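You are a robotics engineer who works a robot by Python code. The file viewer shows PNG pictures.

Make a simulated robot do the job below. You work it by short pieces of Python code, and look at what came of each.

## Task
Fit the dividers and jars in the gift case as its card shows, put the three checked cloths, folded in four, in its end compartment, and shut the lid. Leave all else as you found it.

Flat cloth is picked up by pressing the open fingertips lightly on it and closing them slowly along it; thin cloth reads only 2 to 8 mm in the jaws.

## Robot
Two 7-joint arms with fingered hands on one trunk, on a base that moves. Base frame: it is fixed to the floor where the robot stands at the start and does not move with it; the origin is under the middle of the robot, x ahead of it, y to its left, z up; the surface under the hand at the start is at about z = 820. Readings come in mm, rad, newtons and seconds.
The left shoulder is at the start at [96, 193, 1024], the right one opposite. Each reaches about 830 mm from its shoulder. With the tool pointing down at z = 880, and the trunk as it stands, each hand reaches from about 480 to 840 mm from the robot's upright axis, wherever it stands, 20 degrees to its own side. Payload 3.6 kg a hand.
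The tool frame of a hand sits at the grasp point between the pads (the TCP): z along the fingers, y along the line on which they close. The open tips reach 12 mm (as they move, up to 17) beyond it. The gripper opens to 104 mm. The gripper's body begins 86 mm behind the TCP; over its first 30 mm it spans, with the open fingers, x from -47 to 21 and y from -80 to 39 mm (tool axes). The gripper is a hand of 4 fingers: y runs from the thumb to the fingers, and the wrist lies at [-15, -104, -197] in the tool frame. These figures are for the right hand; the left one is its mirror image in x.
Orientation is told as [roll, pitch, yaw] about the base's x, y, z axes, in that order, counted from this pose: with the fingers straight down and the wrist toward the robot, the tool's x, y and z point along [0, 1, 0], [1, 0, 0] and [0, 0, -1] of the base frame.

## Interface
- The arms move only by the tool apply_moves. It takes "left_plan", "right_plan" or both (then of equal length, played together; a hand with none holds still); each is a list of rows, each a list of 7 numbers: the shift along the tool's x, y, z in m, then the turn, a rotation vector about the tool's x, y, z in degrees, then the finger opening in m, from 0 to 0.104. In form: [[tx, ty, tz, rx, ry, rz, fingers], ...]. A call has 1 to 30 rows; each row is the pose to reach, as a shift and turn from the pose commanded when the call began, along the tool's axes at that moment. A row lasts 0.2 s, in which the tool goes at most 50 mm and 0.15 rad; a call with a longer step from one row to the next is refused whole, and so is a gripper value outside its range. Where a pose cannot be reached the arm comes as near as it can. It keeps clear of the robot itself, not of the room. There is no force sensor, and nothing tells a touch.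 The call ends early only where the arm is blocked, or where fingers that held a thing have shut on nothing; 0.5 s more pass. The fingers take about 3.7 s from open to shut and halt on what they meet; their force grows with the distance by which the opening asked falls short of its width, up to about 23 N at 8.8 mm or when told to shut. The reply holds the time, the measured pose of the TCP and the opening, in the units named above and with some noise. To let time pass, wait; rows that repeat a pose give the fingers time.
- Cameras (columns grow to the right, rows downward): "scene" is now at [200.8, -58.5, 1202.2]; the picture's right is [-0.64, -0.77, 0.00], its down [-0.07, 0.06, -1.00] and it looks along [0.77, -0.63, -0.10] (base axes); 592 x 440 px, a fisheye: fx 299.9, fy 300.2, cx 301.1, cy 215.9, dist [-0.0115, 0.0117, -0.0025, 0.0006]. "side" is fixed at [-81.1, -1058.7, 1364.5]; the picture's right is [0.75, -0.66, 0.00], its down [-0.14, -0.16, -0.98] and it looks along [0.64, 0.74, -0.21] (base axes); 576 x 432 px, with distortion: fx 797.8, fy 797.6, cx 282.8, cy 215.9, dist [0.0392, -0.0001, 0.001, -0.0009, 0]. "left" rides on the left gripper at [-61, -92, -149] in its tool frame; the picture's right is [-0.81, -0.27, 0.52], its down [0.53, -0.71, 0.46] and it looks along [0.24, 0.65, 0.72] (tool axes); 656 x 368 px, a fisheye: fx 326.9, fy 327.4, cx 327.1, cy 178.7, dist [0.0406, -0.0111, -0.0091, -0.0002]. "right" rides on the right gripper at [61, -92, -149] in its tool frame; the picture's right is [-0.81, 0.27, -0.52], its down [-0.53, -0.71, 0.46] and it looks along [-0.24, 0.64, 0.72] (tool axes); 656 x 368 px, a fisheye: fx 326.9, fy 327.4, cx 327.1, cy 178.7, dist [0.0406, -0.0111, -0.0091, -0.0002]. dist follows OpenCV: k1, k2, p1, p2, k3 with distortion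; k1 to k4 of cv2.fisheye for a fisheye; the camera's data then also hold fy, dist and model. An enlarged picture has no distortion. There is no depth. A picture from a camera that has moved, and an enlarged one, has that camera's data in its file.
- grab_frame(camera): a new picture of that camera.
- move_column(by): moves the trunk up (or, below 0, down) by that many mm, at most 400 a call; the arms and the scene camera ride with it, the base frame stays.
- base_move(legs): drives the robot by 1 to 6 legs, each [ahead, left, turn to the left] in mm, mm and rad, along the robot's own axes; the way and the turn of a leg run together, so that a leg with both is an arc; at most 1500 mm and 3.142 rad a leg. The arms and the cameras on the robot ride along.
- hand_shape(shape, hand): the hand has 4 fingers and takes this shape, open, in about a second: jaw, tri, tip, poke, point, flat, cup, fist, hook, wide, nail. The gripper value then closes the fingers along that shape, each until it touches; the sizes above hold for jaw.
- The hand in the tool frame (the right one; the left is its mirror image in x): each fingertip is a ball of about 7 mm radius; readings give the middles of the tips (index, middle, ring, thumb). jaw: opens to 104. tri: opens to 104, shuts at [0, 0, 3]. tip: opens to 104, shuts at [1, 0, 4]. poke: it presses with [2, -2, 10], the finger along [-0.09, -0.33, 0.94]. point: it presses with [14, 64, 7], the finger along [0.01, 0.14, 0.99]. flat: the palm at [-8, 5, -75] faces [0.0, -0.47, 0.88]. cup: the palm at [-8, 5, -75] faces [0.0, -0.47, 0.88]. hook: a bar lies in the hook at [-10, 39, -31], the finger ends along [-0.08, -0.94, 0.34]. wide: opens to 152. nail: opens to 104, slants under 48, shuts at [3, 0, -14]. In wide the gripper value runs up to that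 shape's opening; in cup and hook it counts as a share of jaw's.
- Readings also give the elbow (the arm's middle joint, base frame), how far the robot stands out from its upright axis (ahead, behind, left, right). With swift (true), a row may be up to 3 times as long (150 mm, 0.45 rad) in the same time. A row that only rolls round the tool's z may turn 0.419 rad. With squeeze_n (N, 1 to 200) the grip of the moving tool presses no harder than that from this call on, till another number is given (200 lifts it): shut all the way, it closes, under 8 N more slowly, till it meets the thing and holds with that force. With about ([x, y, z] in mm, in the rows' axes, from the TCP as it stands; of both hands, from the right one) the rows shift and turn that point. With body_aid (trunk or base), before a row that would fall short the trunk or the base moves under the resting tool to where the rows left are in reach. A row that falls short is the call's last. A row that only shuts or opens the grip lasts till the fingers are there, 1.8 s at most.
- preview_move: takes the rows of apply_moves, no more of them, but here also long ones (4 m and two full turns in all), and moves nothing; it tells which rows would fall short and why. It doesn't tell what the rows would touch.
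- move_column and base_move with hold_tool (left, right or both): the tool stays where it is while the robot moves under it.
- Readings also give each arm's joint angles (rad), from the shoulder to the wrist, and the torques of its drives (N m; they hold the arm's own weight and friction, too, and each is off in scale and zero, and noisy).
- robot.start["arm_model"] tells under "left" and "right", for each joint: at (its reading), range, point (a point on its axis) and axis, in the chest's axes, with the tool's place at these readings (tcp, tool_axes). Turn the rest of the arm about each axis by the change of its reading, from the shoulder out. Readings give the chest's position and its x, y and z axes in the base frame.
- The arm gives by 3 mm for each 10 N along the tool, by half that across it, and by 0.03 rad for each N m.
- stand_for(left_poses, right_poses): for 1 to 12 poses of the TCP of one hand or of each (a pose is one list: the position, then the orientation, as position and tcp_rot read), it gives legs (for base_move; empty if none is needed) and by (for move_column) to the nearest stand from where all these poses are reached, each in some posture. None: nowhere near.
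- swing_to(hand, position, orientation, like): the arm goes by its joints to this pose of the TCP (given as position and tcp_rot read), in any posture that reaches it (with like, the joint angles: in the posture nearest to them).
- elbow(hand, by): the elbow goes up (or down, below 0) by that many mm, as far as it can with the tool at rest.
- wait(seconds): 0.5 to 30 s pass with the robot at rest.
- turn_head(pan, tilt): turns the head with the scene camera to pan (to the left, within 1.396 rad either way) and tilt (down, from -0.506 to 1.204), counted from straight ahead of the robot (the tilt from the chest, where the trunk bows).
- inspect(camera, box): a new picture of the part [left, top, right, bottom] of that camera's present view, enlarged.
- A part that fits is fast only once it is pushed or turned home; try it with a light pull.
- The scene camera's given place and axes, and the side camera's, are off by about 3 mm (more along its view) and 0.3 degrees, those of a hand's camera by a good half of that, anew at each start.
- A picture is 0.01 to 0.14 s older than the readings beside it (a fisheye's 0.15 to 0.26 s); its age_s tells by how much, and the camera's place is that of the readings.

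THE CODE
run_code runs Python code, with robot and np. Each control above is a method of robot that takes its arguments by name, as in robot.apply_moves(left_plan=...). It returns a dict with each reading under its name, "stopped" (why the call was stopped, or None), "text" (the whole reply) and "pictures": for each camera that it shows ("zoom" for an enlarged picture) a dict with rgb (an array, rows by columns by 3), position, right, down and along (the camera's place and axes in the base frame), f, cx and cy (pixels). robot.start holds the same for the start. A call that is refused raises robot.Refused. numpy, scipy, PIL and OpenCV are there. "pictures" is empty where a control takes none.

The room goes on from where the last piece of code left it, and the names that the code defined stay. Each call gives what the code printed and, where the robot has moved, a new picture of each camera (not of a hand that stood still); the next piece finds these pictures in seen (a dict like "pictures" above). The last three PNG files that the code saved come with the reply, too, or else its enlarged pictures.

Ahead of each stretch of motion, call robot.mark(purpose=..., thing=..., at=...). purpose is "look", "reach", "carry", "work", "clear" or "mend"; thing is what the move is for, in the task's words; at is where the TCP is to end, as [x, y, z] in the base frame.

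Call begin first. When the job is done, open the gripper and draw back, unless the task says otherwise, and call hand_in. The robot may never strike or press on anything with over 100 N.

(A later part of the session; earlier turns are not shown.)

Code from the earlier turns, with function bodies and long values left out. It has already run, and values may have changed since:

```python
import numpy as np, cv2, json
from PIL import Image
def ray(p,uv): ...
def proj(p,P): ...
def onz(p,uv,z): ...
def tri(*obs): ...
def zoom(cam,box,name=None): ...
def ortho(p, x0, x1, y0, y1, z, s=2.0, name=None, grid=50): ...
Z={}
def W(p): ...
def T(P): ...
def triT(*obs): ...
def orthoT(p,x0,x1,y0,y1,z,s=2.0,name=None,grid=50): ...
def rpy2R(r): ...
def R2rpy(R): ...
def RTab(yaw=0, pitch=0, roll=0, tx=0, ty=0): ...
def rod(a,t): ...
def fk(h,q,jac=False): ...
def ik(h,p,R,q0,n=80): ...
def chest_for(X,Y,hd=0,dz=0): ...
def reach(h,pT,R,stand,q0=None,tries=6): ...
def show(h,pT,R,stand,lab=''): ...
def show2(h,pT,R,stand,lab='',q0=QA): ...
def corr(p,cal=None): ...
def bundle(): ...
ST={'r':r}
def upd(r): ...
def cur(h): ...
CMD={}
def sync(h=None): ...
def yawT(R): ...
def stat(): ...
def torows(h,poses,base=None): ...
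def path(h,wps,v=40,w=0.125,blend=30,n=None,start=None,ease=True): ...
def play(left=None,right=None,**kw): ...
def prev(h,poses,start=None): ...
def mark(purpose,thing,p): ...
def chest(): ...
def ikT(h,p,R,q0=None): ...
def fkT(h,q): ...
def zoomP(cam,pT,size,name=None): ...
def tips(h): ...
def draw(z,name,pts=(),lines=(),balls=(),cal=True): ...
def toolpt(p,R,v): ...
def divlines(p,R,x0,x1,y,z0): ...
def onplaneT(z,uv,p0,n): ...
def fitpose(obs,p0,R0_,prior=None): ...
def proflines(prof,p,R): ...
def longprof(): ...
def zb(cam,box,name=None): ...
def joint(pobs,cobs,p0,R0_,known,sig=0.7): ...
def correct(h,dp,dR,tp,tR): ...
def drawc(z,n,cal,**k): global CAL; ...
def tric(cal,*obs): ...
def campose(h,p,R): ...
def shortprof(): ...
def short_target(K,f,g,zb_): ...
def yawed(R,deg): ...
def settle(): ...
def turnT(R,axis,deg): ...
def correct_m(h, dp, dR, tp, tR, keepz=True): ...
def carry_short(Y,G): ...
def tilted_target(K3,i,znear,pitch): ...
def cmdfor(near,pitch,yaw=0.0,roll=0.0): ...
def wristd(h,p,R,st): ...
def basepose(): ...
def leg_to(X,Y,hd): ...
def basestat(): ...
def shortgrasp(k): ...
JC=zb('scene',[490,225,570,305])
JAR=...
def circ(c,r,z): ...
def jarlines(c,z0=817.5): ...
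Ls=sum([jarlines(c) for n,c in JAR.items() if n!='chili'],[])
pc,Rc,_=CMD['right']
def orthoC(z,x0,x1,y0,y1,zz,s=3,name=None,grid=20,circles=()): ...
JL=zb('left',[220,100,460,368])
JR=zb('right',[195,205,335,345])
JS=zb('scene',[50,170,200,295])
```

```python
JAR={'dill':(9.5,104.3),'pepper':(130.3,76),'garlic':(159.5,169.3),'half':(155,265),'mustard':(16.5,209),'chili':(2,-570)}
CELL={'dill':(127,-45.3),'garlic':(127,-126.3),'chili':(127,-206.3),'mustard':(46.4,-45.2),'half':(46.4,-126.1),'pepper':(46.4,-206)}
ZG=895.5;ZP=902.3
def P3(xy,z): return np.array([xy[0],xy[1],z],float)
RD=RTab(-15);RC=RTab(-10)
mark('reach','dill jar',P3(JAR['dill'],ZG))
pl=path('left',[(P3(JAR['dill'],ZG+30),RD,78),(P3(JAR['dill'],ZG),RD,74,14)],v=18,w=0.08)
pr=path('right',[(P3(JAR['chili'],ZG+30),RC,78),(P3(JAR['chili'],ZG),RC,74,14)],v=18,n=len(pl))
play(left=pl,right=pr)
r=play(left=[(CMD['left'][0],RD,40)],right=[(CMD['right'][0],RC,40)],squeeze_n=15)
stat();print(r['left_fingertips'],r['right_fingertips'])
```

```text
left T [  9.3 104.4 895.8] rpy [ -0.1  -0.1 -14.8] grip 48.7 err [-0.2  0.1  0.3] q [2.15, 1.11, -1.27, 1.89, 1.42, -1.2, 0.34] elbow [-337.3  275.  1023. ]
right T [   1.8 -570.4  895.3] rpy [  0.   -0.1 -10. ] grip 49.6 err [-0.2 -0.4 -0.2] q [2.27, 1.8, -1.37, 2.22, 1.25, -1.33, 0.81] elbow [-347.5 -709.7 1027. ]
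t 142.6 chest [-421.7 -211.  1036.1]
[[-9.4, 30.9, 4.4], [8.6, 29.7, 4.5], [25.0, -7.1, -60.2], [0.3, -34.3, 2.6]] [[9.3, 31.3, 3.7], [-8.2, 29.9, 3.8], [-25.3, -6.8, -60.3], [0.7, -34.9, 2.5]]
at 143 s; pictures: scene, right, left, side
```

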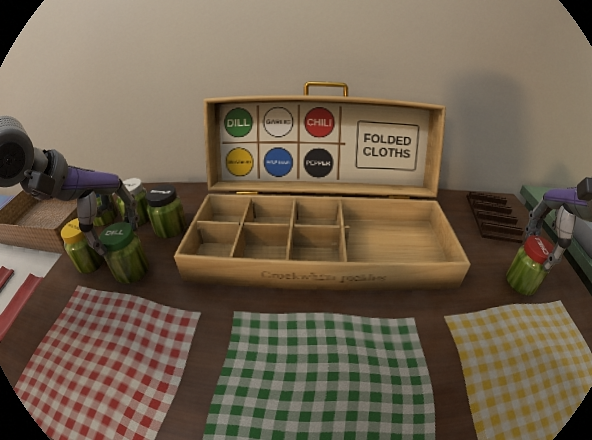

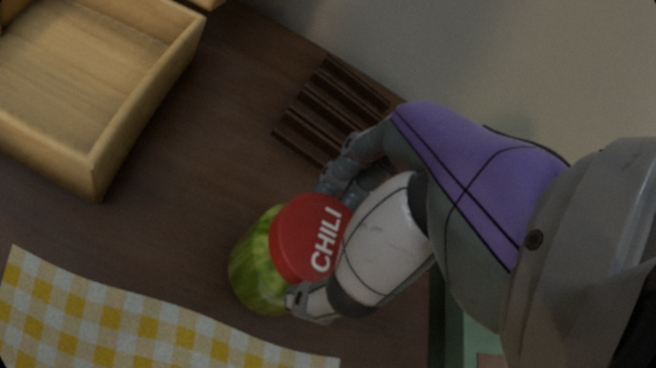

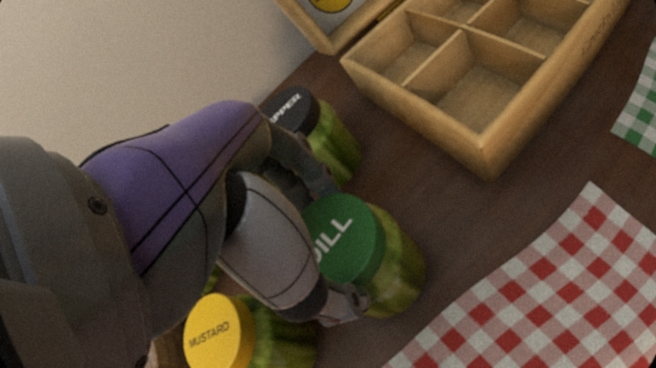

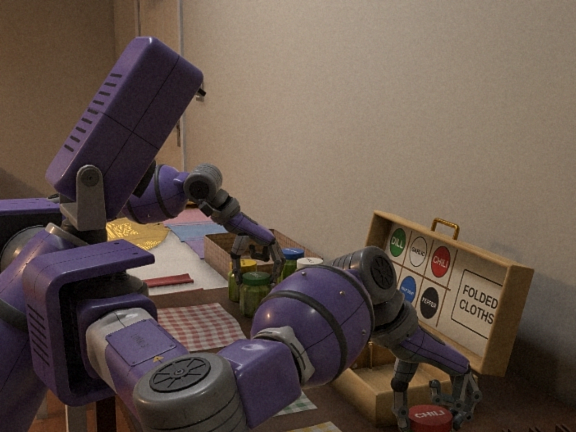

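```python
def place_tcp(name,R,z,off=(0,1.7)):
    return toolpt(P3(CELL[name],z),R,[off[0],off[1],0])
RD2=RTab(-35);RC2=RTab(35)
hl=place_tcp('dill',RD2,958);hr=place_tcp('chili',RC2,958)
pl=path('left',[(P3(JAR['dill'],935),RD,40,22),([25,45,968],RTab(-22),40,30),([95,-35,968],RD2,40,30),(hl,RD2,40,22)])
pr=path('right',[(P3(JAR['chili'],935),RC,40,22),([25,-500,968],RTab(0),40,35),([112,-240,968],RC2,40,40),(hr,RC2,40,22)])
mark('carry','dill and chili jars',hl)
r=play(left=pl,right=pr);settle();stat();print(r['left_fingertips'],r['right_fingertips'])
def jarlines(c,z0): return [circ(c,28.3,z0+82),circ(c,33.5,z0+5),circ(c,33.5,z0+58)]
z1=zoomP('scene',[127,-126,900],170);draw(z1,'a',lines=jarlines(CELL['dill'],880)+jarlines(CELL['chili'],880))
z2=zoomP('left',P3(CELL['dill'],915),220);draw(z2,'b',lines=jarlines(CELL['dill'],880))
z3=zoomP('right',P3(CELL['chili'],915),220);draw(z3,'c',lines=jarlines(CELL['chili'],880))
```

```text
left T [128.3 -46.  957.4] rpy [  0.2   0.  -34.7] grip 48.1 err [-0.1  0.3 -0.6] q [2.29, 0.49, -1.27, 1.3, 1.54, -1.27, 0.01] elbow [-188.2  157.7 1059. ]
right T [ 128.8 -205.8  957.7] rpy [-0.1  0.2 35. ] grip 48.3 err [ 0.4 -0.5 -0.3] q [2.32, 0.69, -1.31, 1.63, 1.35, -1.34, 0.55] elbow [ -81.2 -516.9 1062. ]
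t 146.7 chest [-421.7 -211.  1037.8]
[[-9.4, 30.9, 4.4], [8.6, 29.7, 4.5], [24.9, -3.9, -65.2], [0.3, -34.3, 2.6]] [[9.3, 31.3, 3.7], [-9.7, 30.4, 3.8], [-24.8, -4.0, -65.3], [0.7, -34.9, 2.5]]
at 147 s; pictures: scene, right, left, side, a.png, b.png, c.png
```

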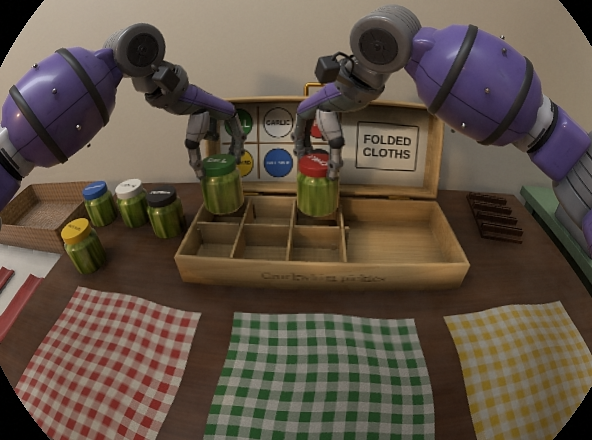

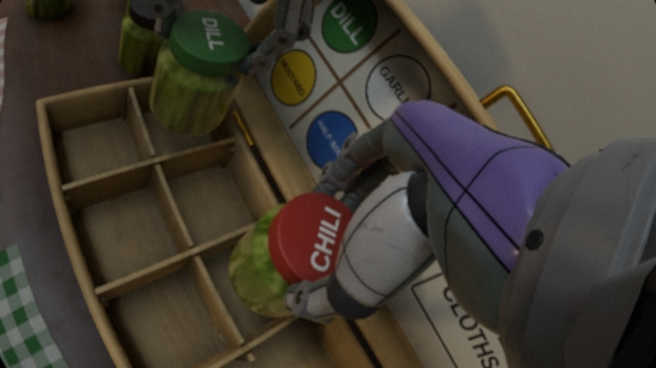

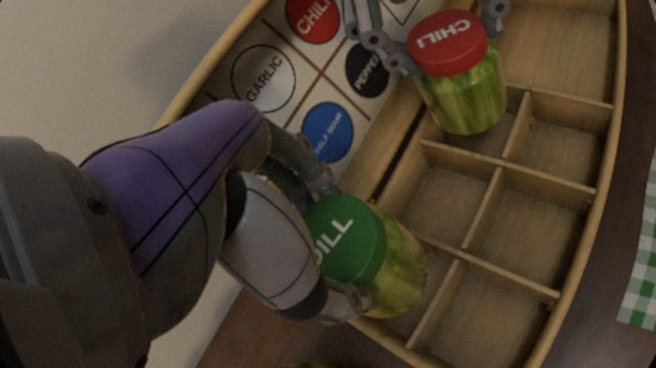

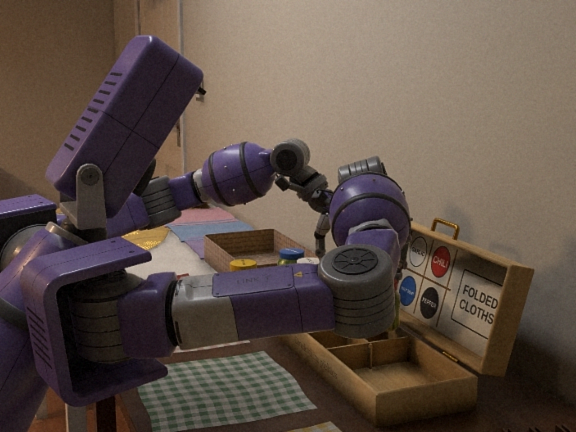

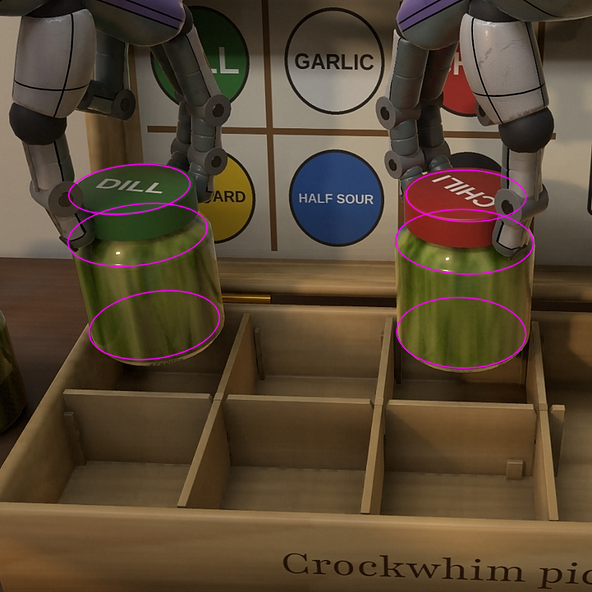

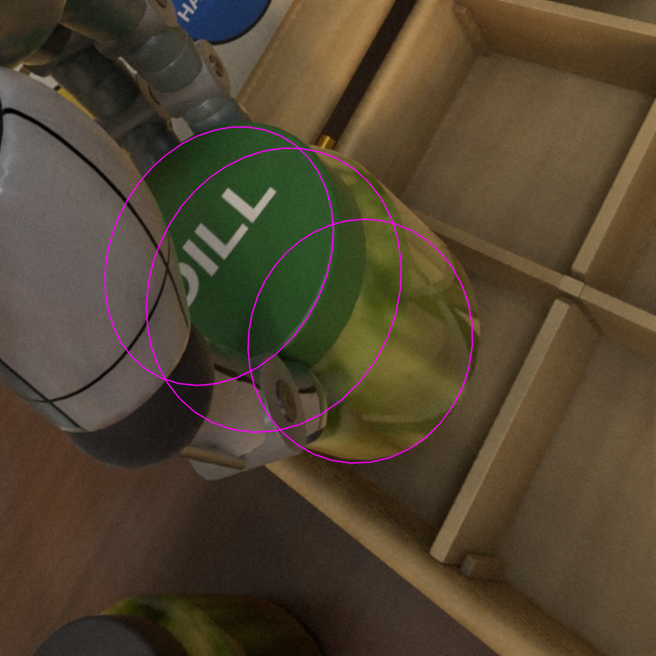

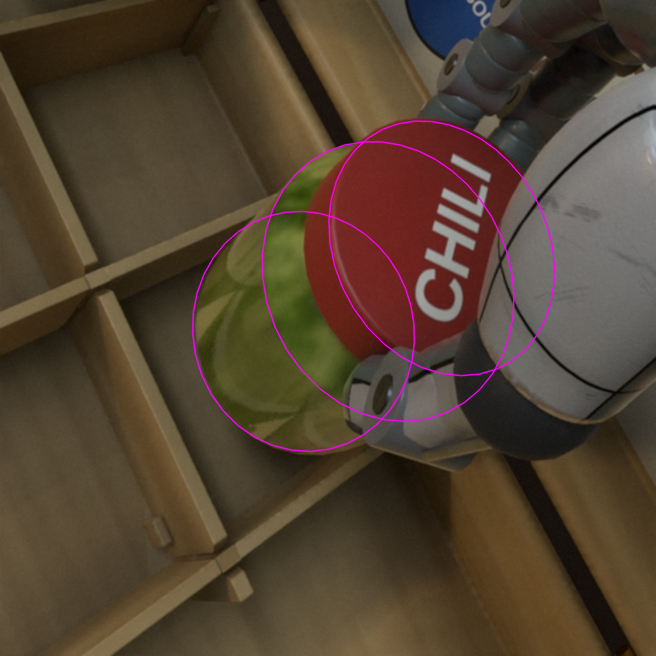

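```python
dl=place_tcp('dill',RD2,ZP)+[0,1,0];dr=place_tcp('chili',RC2,ZP)+[-0.3,0.3,0]
mark('carry','dill and chili jars',dl)
r=play(left=path('left',[(dl+[0,0,12],RD2,40,16),(dl,RD2,40,7)]),right=path('right',[(dr+[0,0,12],RC2,40,16),(dr,RC2,40,7)]));stat()
mark('clear','dill and chili jars',dl+[0,0,35])
play(left=[(dl,RD2,68)],right=[(dr,RC2,68)])
RG_=RTab(15)
mark('reach','garlic jar',P3(JAR['garlic'],ZG))
pl=path('left',[(dl+[-3,2,36],RD2,68,20),([110,60,945],RTab(-10),78),(P3(JAR['garlic'],ZG+38),RG_,78,30)])
pr=path('right',[(dr+[-3,-2,36],RC2,68,20),([-20,-400,985],RTab(25),68)])
play(left=pl,right=pr);settle();stat()
z2=zoomP('left',P3(JAR['garlic'],900),200);orthoC(z2,100,220,110,230,899.5,5,'a',circles=[(JAR['garlic'],28.3)])
```

```text
left T [128.5 -45.5 903.9] rpy [  0.2  -0.1 -34.7] grip 48.1 err [ 0.1 -0.2  1.6] q [2.2, 0.52, -1.29, 1.36, 1.48, -1.19, 0.02] elbow [-192.1  165.8 1027. ]
right T [ 128.  -205.3  903.9] rpy [-0.1  0.1 34.9] grip 48.3 err [-0.1 -0.3  1.6] q [2.25, 0.72, -1.37, 1.69, 1.27, -1.24, 0.59] elbow [ -82.4 -525.8 1038. ]
t 148.1 chest [-421.7 -211.1 1035.6]
left T [158.5 169.7 933.6] rpy [ 0.  -0.1 14.7] grip 79.2 err [-1.   0.4  0.1] q [2.31, 0.66, -1.38, 1.12, 1.22, -1.26, 0.52] elbow [-223.3  200.5 1057. ]
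right T [ -20.2 -400.   985.1] rpy [ 0.   0.1 24.9] grip 69.1 err [-0.2  0.   0.1] q [2.4, 1.42, -1.16, 2.26, 1.6, -1.49, 0.64] elbow [-237.8 -680.9 1051. ]
t 152.5 chest [-422.  -211.2 1037.4]
at 153 s; pictures: scene, right, left, side, a.png
```

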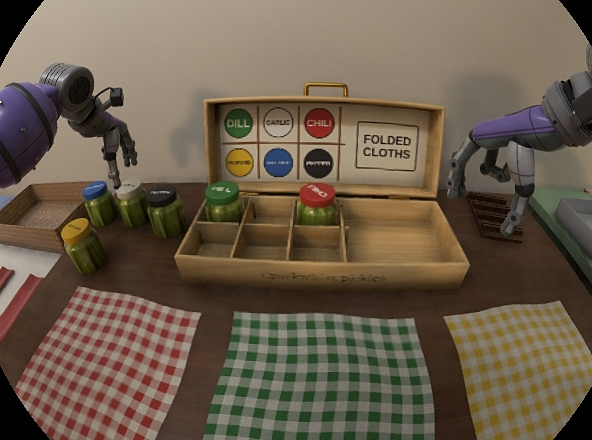

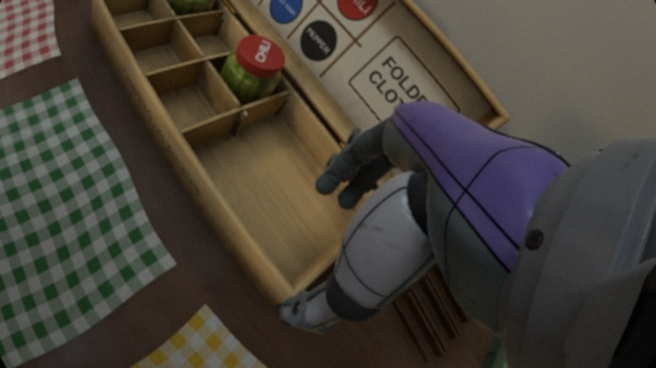

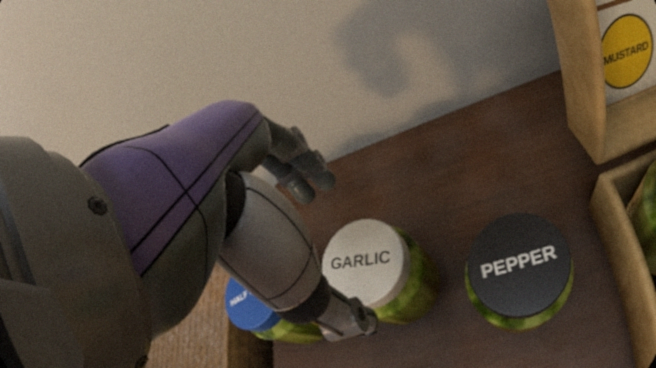

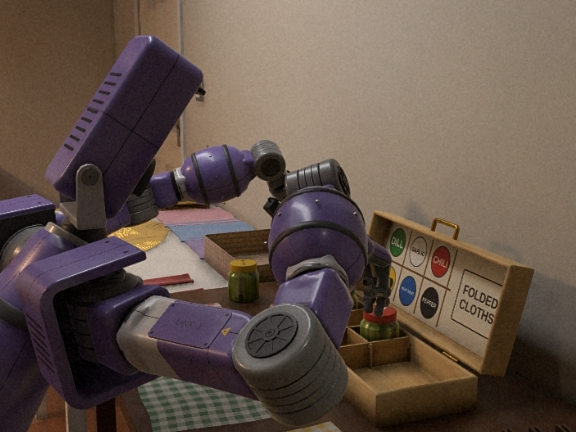

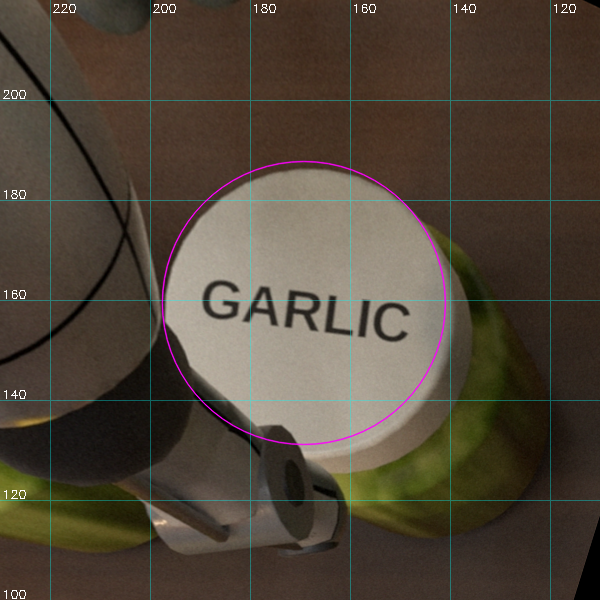

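```python
ZP=903.0
def pick_jar(name,R):
    g=toolpt(P3(JAR[name],ZG),R,[0,1.2,0]);mark('reach',name+' jar',g)
    play(left=path('left',[(g+[0,0,24],R,76,16),(g,R,74,12)]))
    r=play(left=[(g,R,40)],squeeze_n=15);print(name,'grip',r['left_grip_width'],r['left_fingertips'])
    assert 45<r['left_grip_width']<53
    return g
def carry_jar(name,g,R,via,R2,top=997):
    h=place_tcp(name,R2,958)+[0,1,0];mark('carry',name+' jar',h-[0,0,55])
    wps=[(g+[0,0,40],R,40,22)]+via+[(P3(h,top),R2,40,35),(h,R2,40,20)]
    play(left=path('left',wps));settle();stat()
    z1=zoomP('scene',P3(CELL[name],900),110);draw(z1,'a',lines=jarlines(CELL[name],880))
    z2=zoomP('left',P3(CELL[name],915),220);draw(z2,'b',lines=jarlines(CELL[name],880))
    return h
JAR['garlic']=(158.3,168.7)
g=pick_jar('garlic',RG_)
h=carry_jar('garlic',g,RG_,[([150,165,997],RTab(10),40,30),([110,20,1000],RTab(-15),40,40)],RD2)
```

```text
garlic grip 48.3 [[-8.9, 31.5, 4.2], [9.1, 30.1, 4.6], [25.0, -6.9, -60.9], [0.5, -35.2, 2.7]]
left T [ 128.3 -126.   957.8] rpy [  0.1  -0.2 -34.9] grip 47.5 err [-0.   0.3 -0.2] q [2.31, 0.34, -1.29, 1.3, 1.47, -1.26, 0.16] elbow [-165.1  115.9 1062. ]
right T [ -20.  -399.9  985. ] rpy [ 0.1  0.1 24.9] grip 69.1 err [0.  0.1 0. ] q [2.4, 1.42, -1.16, 2.26, 1.6, -1.49, 0.64] elbow [-237.8 -680.9 1051. ]
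t 159.6 chest [-421.7 -211.  1037. ]
at 160 s; pictures: scene, left, side, a.png, b.png
```

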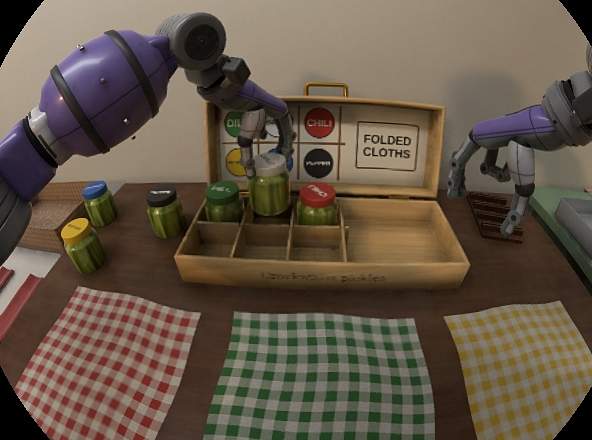

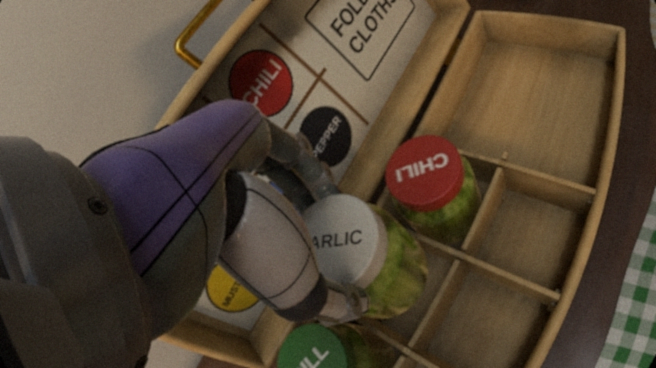

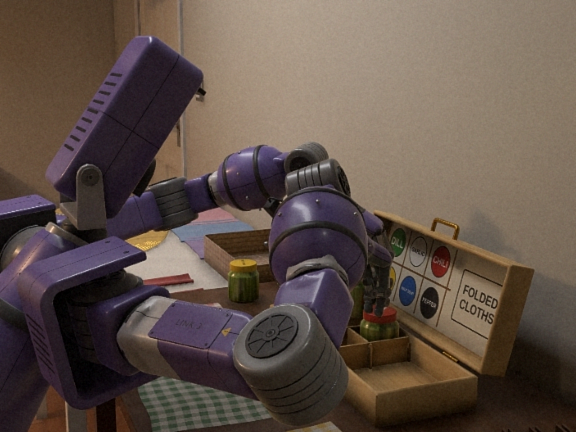

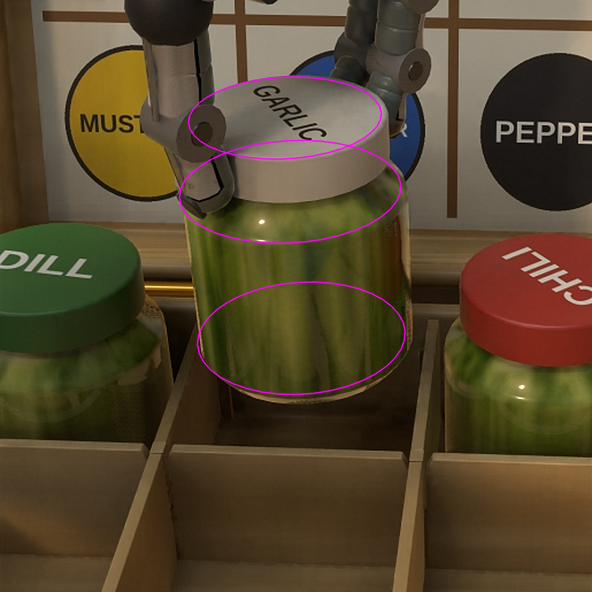

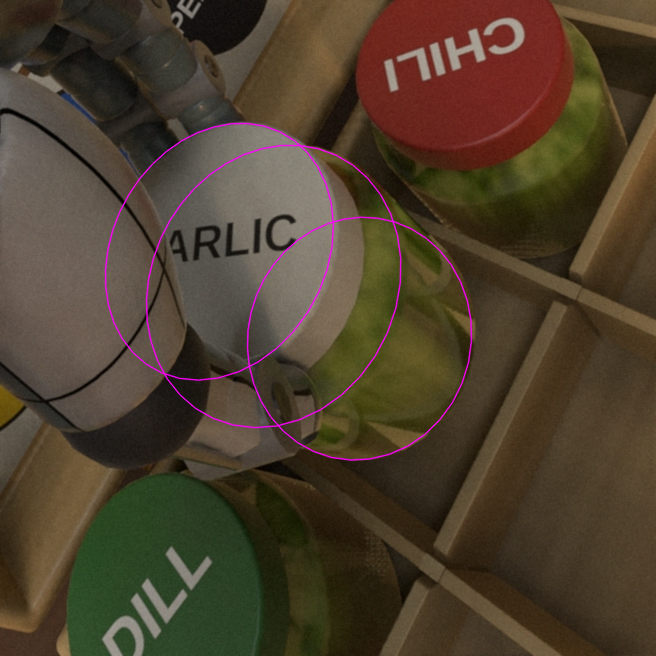

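```python
def set_jar(name,h,R2):
    d=P3(h,ZP);mark('carry',name+' jar',d)
    r=play(left=path('left',[(d+[0,0,12],R2,40,16),(d,R2,40,7)]));print(name,'down err',cur('left')[0]-d)
    assert cur('left')[0][2]-ZP<3
    mark('clear',name+' jar',d+[0,0,35]);play(left=[(d,R2,67)]);return d
def goto_jar(name,d,R2,R,via=[]):
    g=toolpt(P3(JAR[name],ZG),R,[0,1.2,0]);mark('reach',name+' jar',g)
    play(left=path('left',[(d+[-2,2,38],R2,67,20)]+via+[(g+[0,0,42],R,77,40),(g+[0,0,24],R,76,18),(g,R,74,12)]))
    r=play(left=[(g,R,40)],squeeze_n=15);print(name,'grip',r['left_grip_width'],r['left_fingertips'])
    assert 45<r['left_grip_width']<53
    return g
d=set_jar('garlic',h,RD2)
Rp=RTab(-5)
g=goto_jar('pepper',d,RD2,Rp,[([112,-20,948],RTab(-20),77)])
h=carry_jar('pepper',g,Rp,[([110,70,968],Rp,40,25),([46,10,970],RTab(-20),40,35)],RD2,top=970)
```

```text
garlic down err [ 0.4 -0.5  1.1]
pepper grip 49.1 [[-8.8, 29.9, 4.0], [9.0, 28.2, 3.3], [24.8, -7.5, -61.2], [0.2, -35.7, 3.6]]
left T [  48.1 -206.1  958.1] rpy [  0.2   0.  -35. ] grip 48.3 err [ 0.3 -0.1  0.1] q [2.35, 0.31, -1.33, 1.65, 1.39, -1.29, 0.56] elbow [-162.8  109.3 1074. ]
right T [ -20. -400.  985.] rpy [ 0.1  0.1 24.9] grip 69.1 err [-0.  0.  0.] q [2.41, 1.42, -1.16, 2.26, 1.61, -1.5, 0.64] elbow [-236.9 -680.5 1050. ]
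t 170.8 chest [-421.4 -211.  1035.7]
at 171 s; pictures: scene, left, side, a.png, b.png
```

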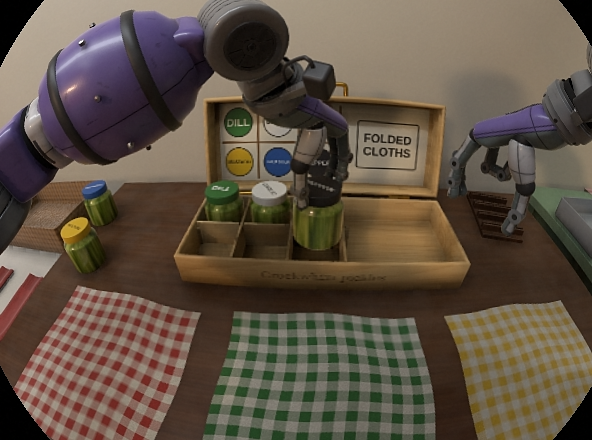

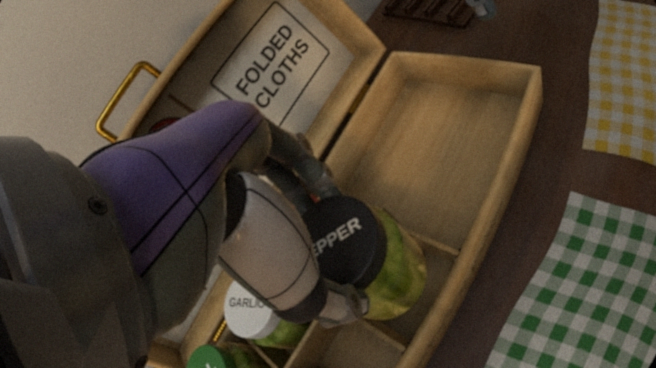

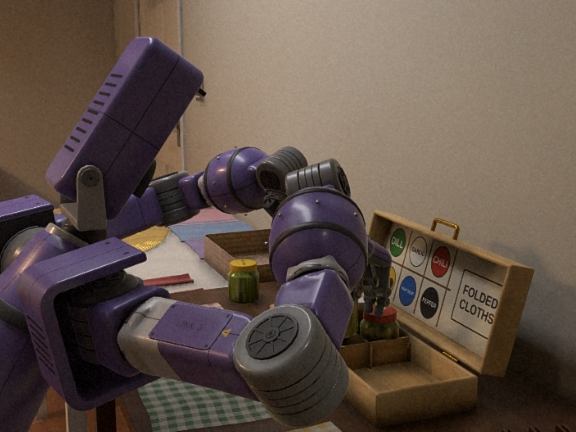

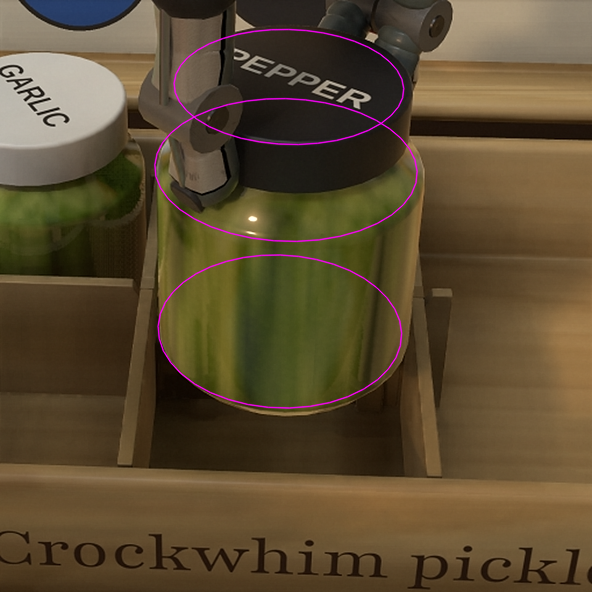

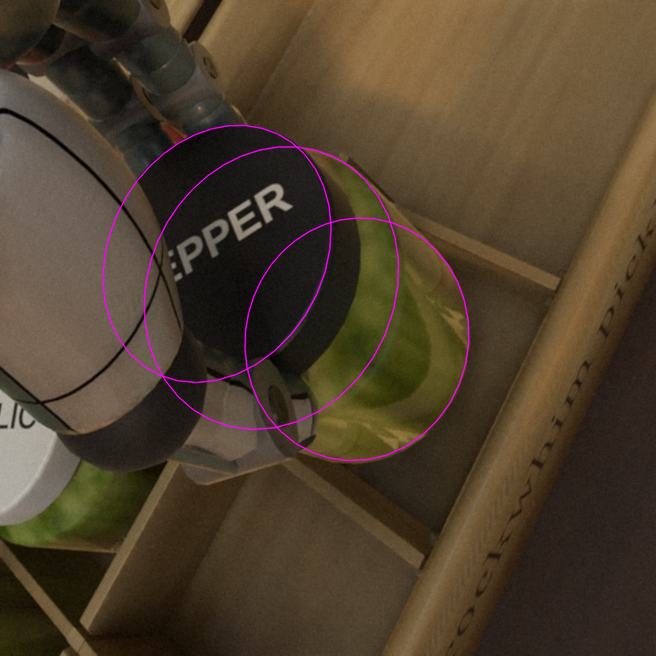

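```python
d=set_jar('pepper',h+[0,1,0],RD2)
Rh=RTab(28);print(ikT('left',P3(JAR['half'],ZG),Rh))
g=goto_jar('half',d,RD2,Rh,[([60,0,948],RTab(-15),77),([125,190,945],RTab(20),77)])
h=carry_jar('half',g,Rh,[([140,245,968],RTab(24),40,25),([75,80,970],RTab(-5),40,40),([46,10,970],RTab(-20),40,35)],RD2,top=970)
```

```text
pepper down err [ 0.1 -0.7  1.1]
(array([ 2.3,  0.7, -1.4,  0.9,  1.1, -1.2,  0.5]), np.float64(0.03539840666066326), array([-228.2,  206.8, 1041.1]))
half grip 49.1 [[-8.9, 31.3, 3.8], [8.5, 30.8, 4.0], [25.5, -5.3, -62.5], [0.3, -33.8, 3.6]]
left T [  48.3 -125.9  957.9] rpy [ -0.1   0.1 -34.9] grip 48.9 err [ 0.5  0.2 -0.1] q [2.3, 0.52, -1.28, 1.71, 1.44, -1.3, 0.41] elbow [-193.7  164.2 1061. ]
right T [ -20.  -399.9  985. ] rpy [ 0.1  0.1 24.9] grip 69.1 err [0.  0.1 0. ] q [2.4, 1.42, -1.16, 2.26, 1.6, -1.48, 0.64] elbow [-238.8 -681.2 1053. ]
t 183.5 chest [-422.3 -211.1 1039.3]
at 184 s; pictures: scene, left, side, a.png, b.png
```

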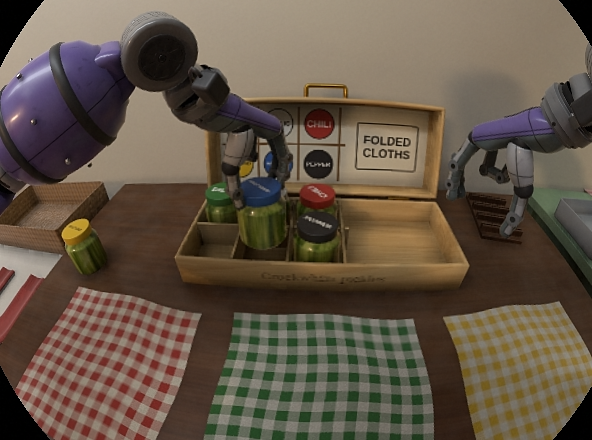

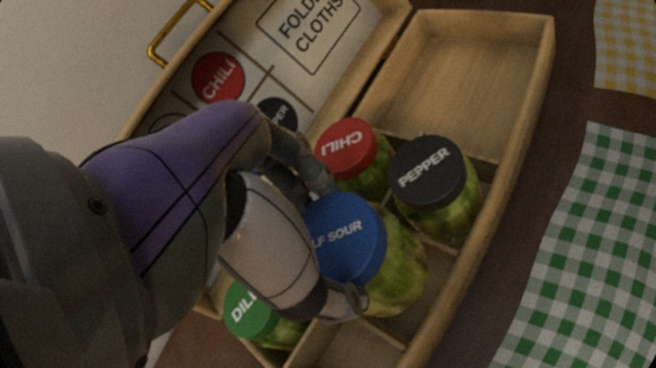

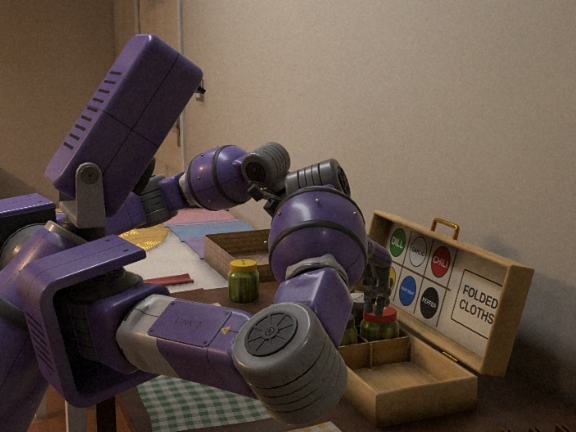

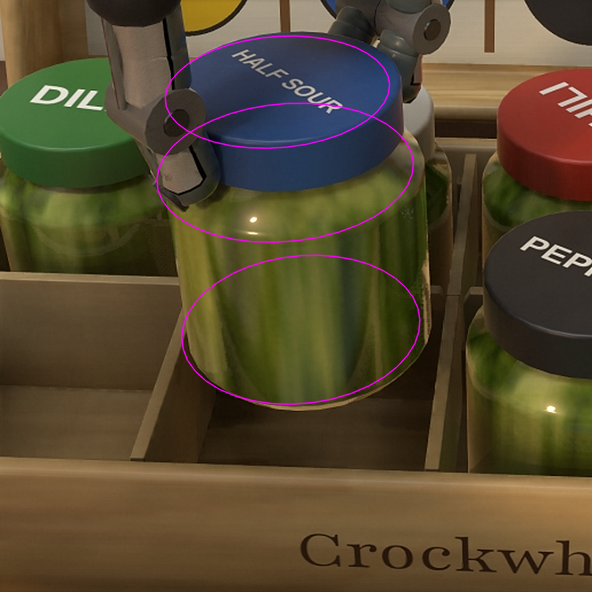

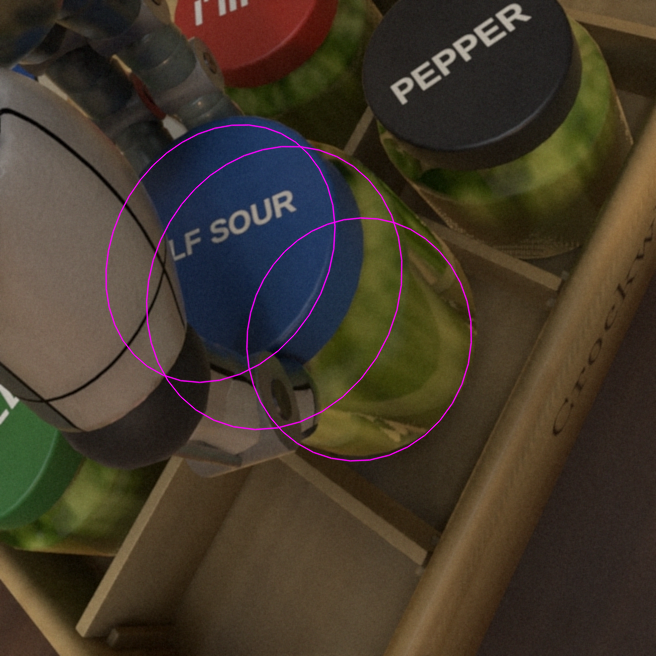

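```python
d=set_jar('half',h+[-0.5,2.2,0],RD2)
Rm_=RTab(-10)
g=goto_jar('mustard',d,RD2,Rm_,[([30,60,948],RTab(-20),77)])
h=carry_jar('mustard',g,Rm_,[([20,190,968],Rm_,40,25),([40,30,970],RTab(-28),40,40)],RD2,top=968)
```

```text
half down err [-0.1 -0.1  0.7]
mustard grip 48.3 [[-9.4, 30.7, 3.7], [9.4, 29.6, 4.2], [25.6, -6.8, -61.6], [-0.2, -34.8, 2.4]]
left T [ 48.1 -45.4 957.9] rpy [ -0.1   0.1 -34.9] grip 47.9 err [ 0.3 -0.3 -0.1] q [2.29, 0.7, -1.25, 1.71, 1.54, -1.3, 0.22] elbow [-230.1  207.6 1053. ]
right T [ -20.  -399.9  985. ] rpy [ 0.   0.1 24.9] grip 69.1 err [0.  0.1 0. ] q [2.4, 1.42, -1.16, 2.26, 1.6, -1.5, 0.64] elbow [-236.9 -680.5 1050. ]
t 194.6 chest [-421.5 -211.  1036. ]
at 195 s; pictures: scene, left, side, a.png, b.png
```

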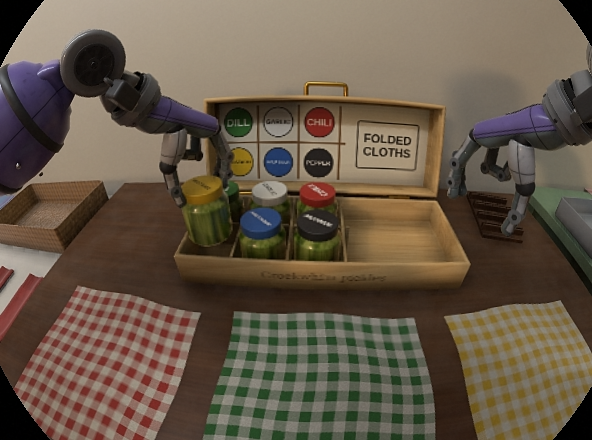

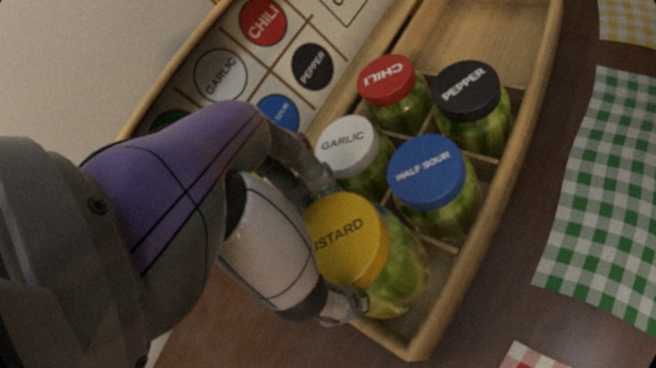

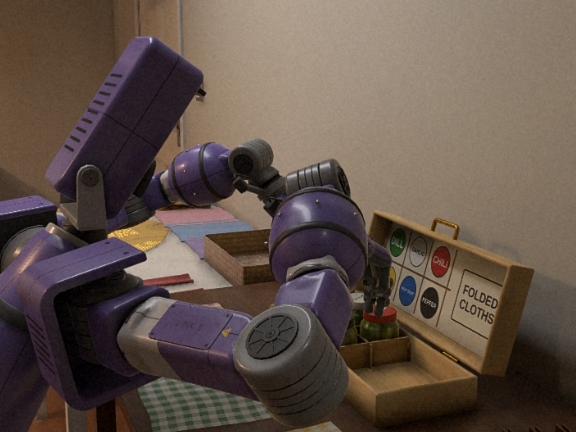

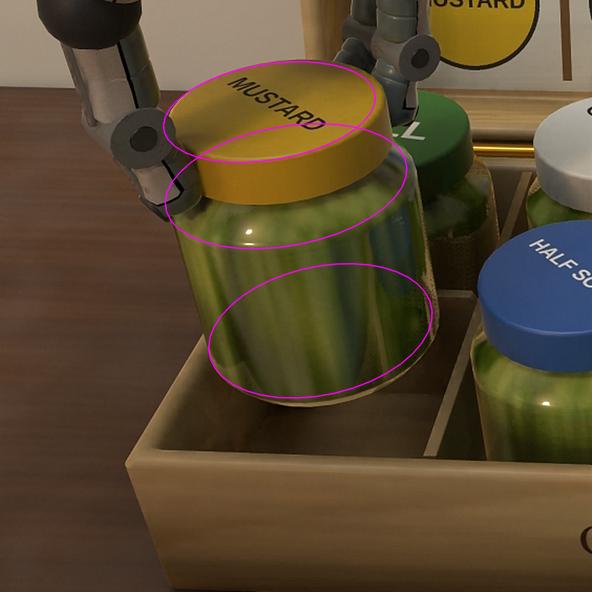

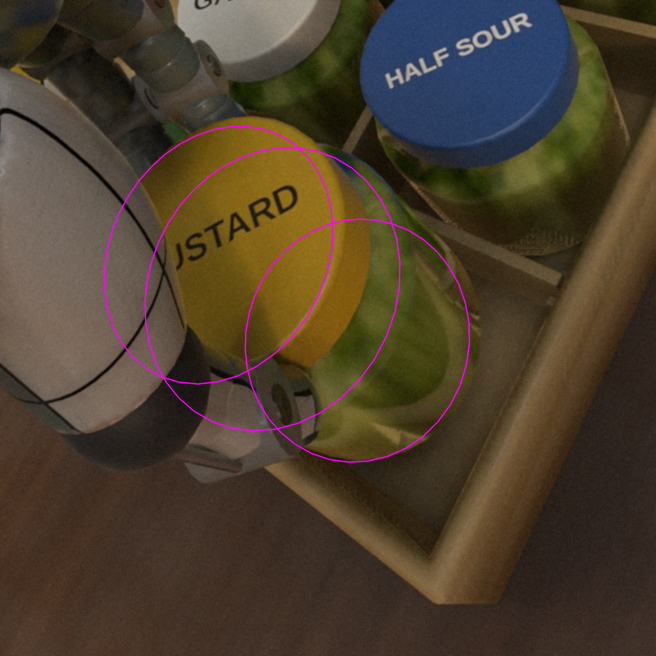

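```python
d=set_jar('mustard',h+[-0.3,2.0,0],RD2)
play(left=path('left',[(d+[-2,2,38],RD2,67,20),([10,-20,965],RTab(-10),45)]))
stat()
z1=zoomP('scene',[85,-126,880],190);draw(z1,'a')
for st in[(-745,-215,0),(-775,-215,0)]:
    print(st)
    for p in([-285,-105,828],[-175,-105,950],[-60,-105,835]): show2('left',p,RTab(0),st)
    for p in([-285,-315,828],[-175,-315,950],[-60,-315,835]): show2('right',p,RTab(0),st)
```

```text
mustard down err [0.1 0.2 0.6]
left T [  9.8 -20.  965.5] rpy [-0.1  0.  -9.8] grip 43.9 err [-0.2  0.   0.5] q [2.37, 0.81, -1.3, 1.96, 1.36, -1.43, 0.8] elbow [-258.8  229.3 1069. ]
right T [ -20.1 -400.   985.1] rpy [ 0.1  0.1 24.9] grip 69.1 err [-0.1 -0.   0.1] q [2.41, 1.42, -1.16, 2.26, 1.61, -1.5, 0.64] elbow [-236.9 -680.5 1050. ]
t 199.3 chest [-421.5 -211.1 1035.5]
(-745, -215, 0)
         left [-285, -105, 828] err 0.0 q [2.31, 0.87, -1.67, 2.42, 0.95, -1.5, 1.59] elbow [-425.9  196.6 1043.7]
         left [-175, -105, 950] err 0.0 q [2.51, 0.73, -1.54, 1.91, 1.26, -1.47, 1.19] elbow [-409.   164.3 1098.8]
         left [-60, -105, 835] err 0.0 q [2.26, 0.55, -1.62, 1.44, 1.08, -1.17, 1.01] elbow [-368.1  115.6 1036.8]
         right [-285, -315, 828] err 0.0 q [2.32, 0.83, -1.68, 2.41, 0.95, -1.51, 1.62] elbow [-417.4 -617.4 1045.5]
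         right [-175, -315, 950] err 0.0 q [2.51, 0.7, -1.55, 1.9, 1.26, -1.47, 1.21] elbow [-404.2 -587.1 1100.9]
         right [-60, -315, 835] err 0.0 q [2.27, 0.52, -1.63, 1.43, 1.08, -1.17, 1.03] elbow [-364.9 -538.7 1037.6]
(-775, -215, 0)
         left [-285, -105, 828] err 0.0 q [2.31, 0.85, -1.67, 2.31, 0.95, -1.45, 1.52] elbow [-451.6  192.2 1042.7]
         left [-175, -105, 950] err 0.0 q [2.5, 0.68, -1.55, 1.78, 1.25, -1.43, 1.11] elbow [-429.7  152.3 1097.5]
         left [-60, -105, 835] err 0.0 q [2.25, 0.47, -1.61, 1.26, 1.12, -1.12, 0.9] elbow [-388.2   93.6 1034.1]
         right [-285, -315, 828] err 0.0 q [2.31, 0.81, -1.68, 2.3, 0.95, -1.46, 1.54] elbow [-444.  -613.6 1044.4]
         right [-175, -315, 950] err 0.0 q [2.5, 0.66, -1.56, 1.77, 1.25, -1.43, 1.13] elbow [-425.5 -575.3 1099.3]
         right [-60, -315, 835] err 0.0 q [2.25, 0.45, -1.62, 1.25, 1.12, -1.13, 0.92] elbow [-385.6 -516.7 1034.7]
at 199 s; pictures: scene, left, side, a.png
```

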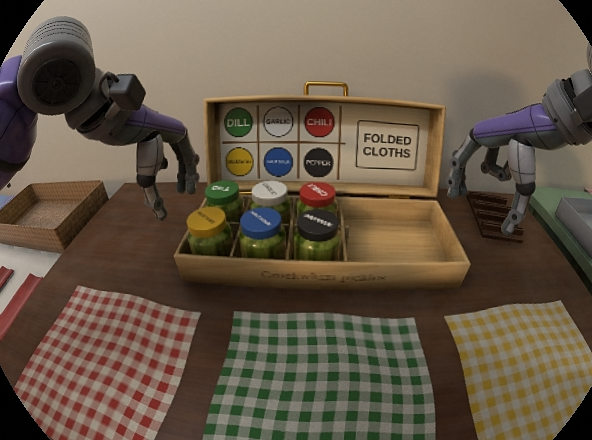

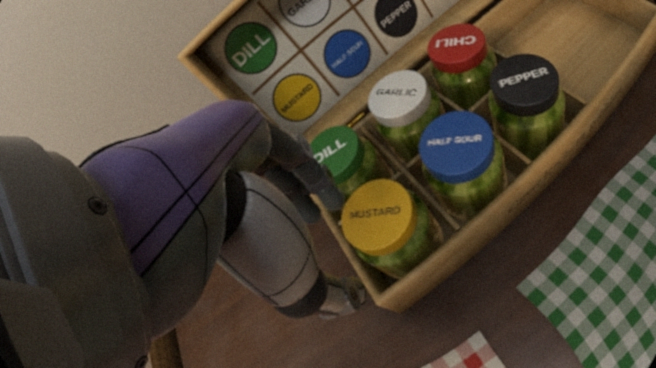

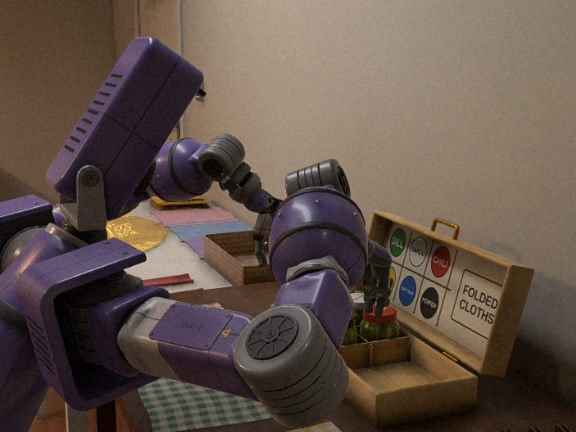

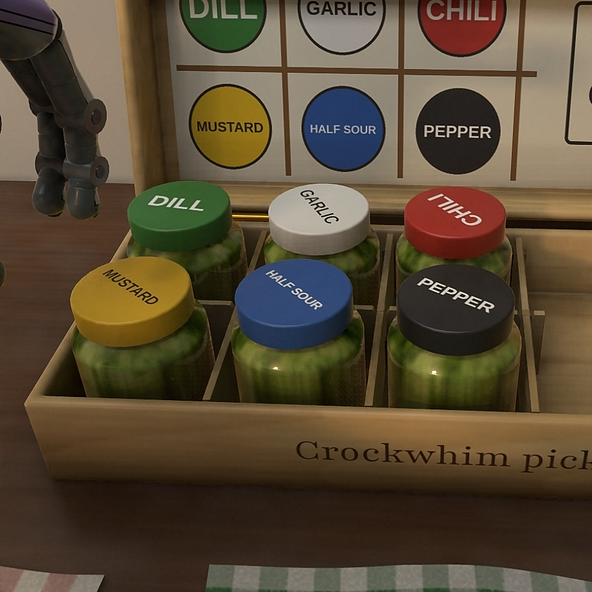

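```python
mark('reach','red checked cloth',[-285,200,828])
lg=leg_to(-765,88,0);print(lg)
r=upd(robot.base_move(legs=[lg]));sync();basestat()
upd(robot.turn_head(pan=0.0,tilt=0.72));stat()
ZT=817.0
def clothview(y0,y1,name='a',x0=-350,x1=10,z=None,s=2.4,cam='scene'):
    p=robot.grab_frame(camera=cam)['pictures'][cam];p['cam']=cam
    uv=proj(corr(p),np.array([W([x,y,ZT+2]) for x in np.linspace(x0,x1,5) for y in np.linspace(y0,y1,5)]))
    H,Wd=p['rgb'].shape[:2]
    zz=zb(cam,[max(uv[:,0].min(),0),max(uv[:,1].min(),0),min(uv[:,0].max(),Wd),min(uv[:,1].max(),H)])
    orthoC(zz,x0,x1,y0,y1,z or ZT+2,s,name,grid=25);return zz
clothview(-90,270)
```

```text
[-232.51690351683578, 340.88553037106095, -0.2023476594254099]
base T [-765.4   81.3] hd -0.4
left T [-223.1  176.7  965. ] rpy [ -0.1   0.1 -21.9] grip 43.9 err [ 0.5 -0.8 -0.1] q [2.37, 0.8, -1.3, 1.96, 1.36, -1.43, 0.8] elbow [-434.3  476.2 1068. ]
right T [-331.7 -188.5  985.1] rpy [ 0.   0.1 12.9] grip 69.1 err [ 0.6 -0.8 -0.3] q [2.41, 1.42, -1.16, 2.26, 1.61, -1.5, 0.64] elbow [-602.3 -417.5 1050. ]
t 203.7 chest [-685.1   79.8 1035.6]
at 204 s; pictures: scene, right, left, side, a.png
```

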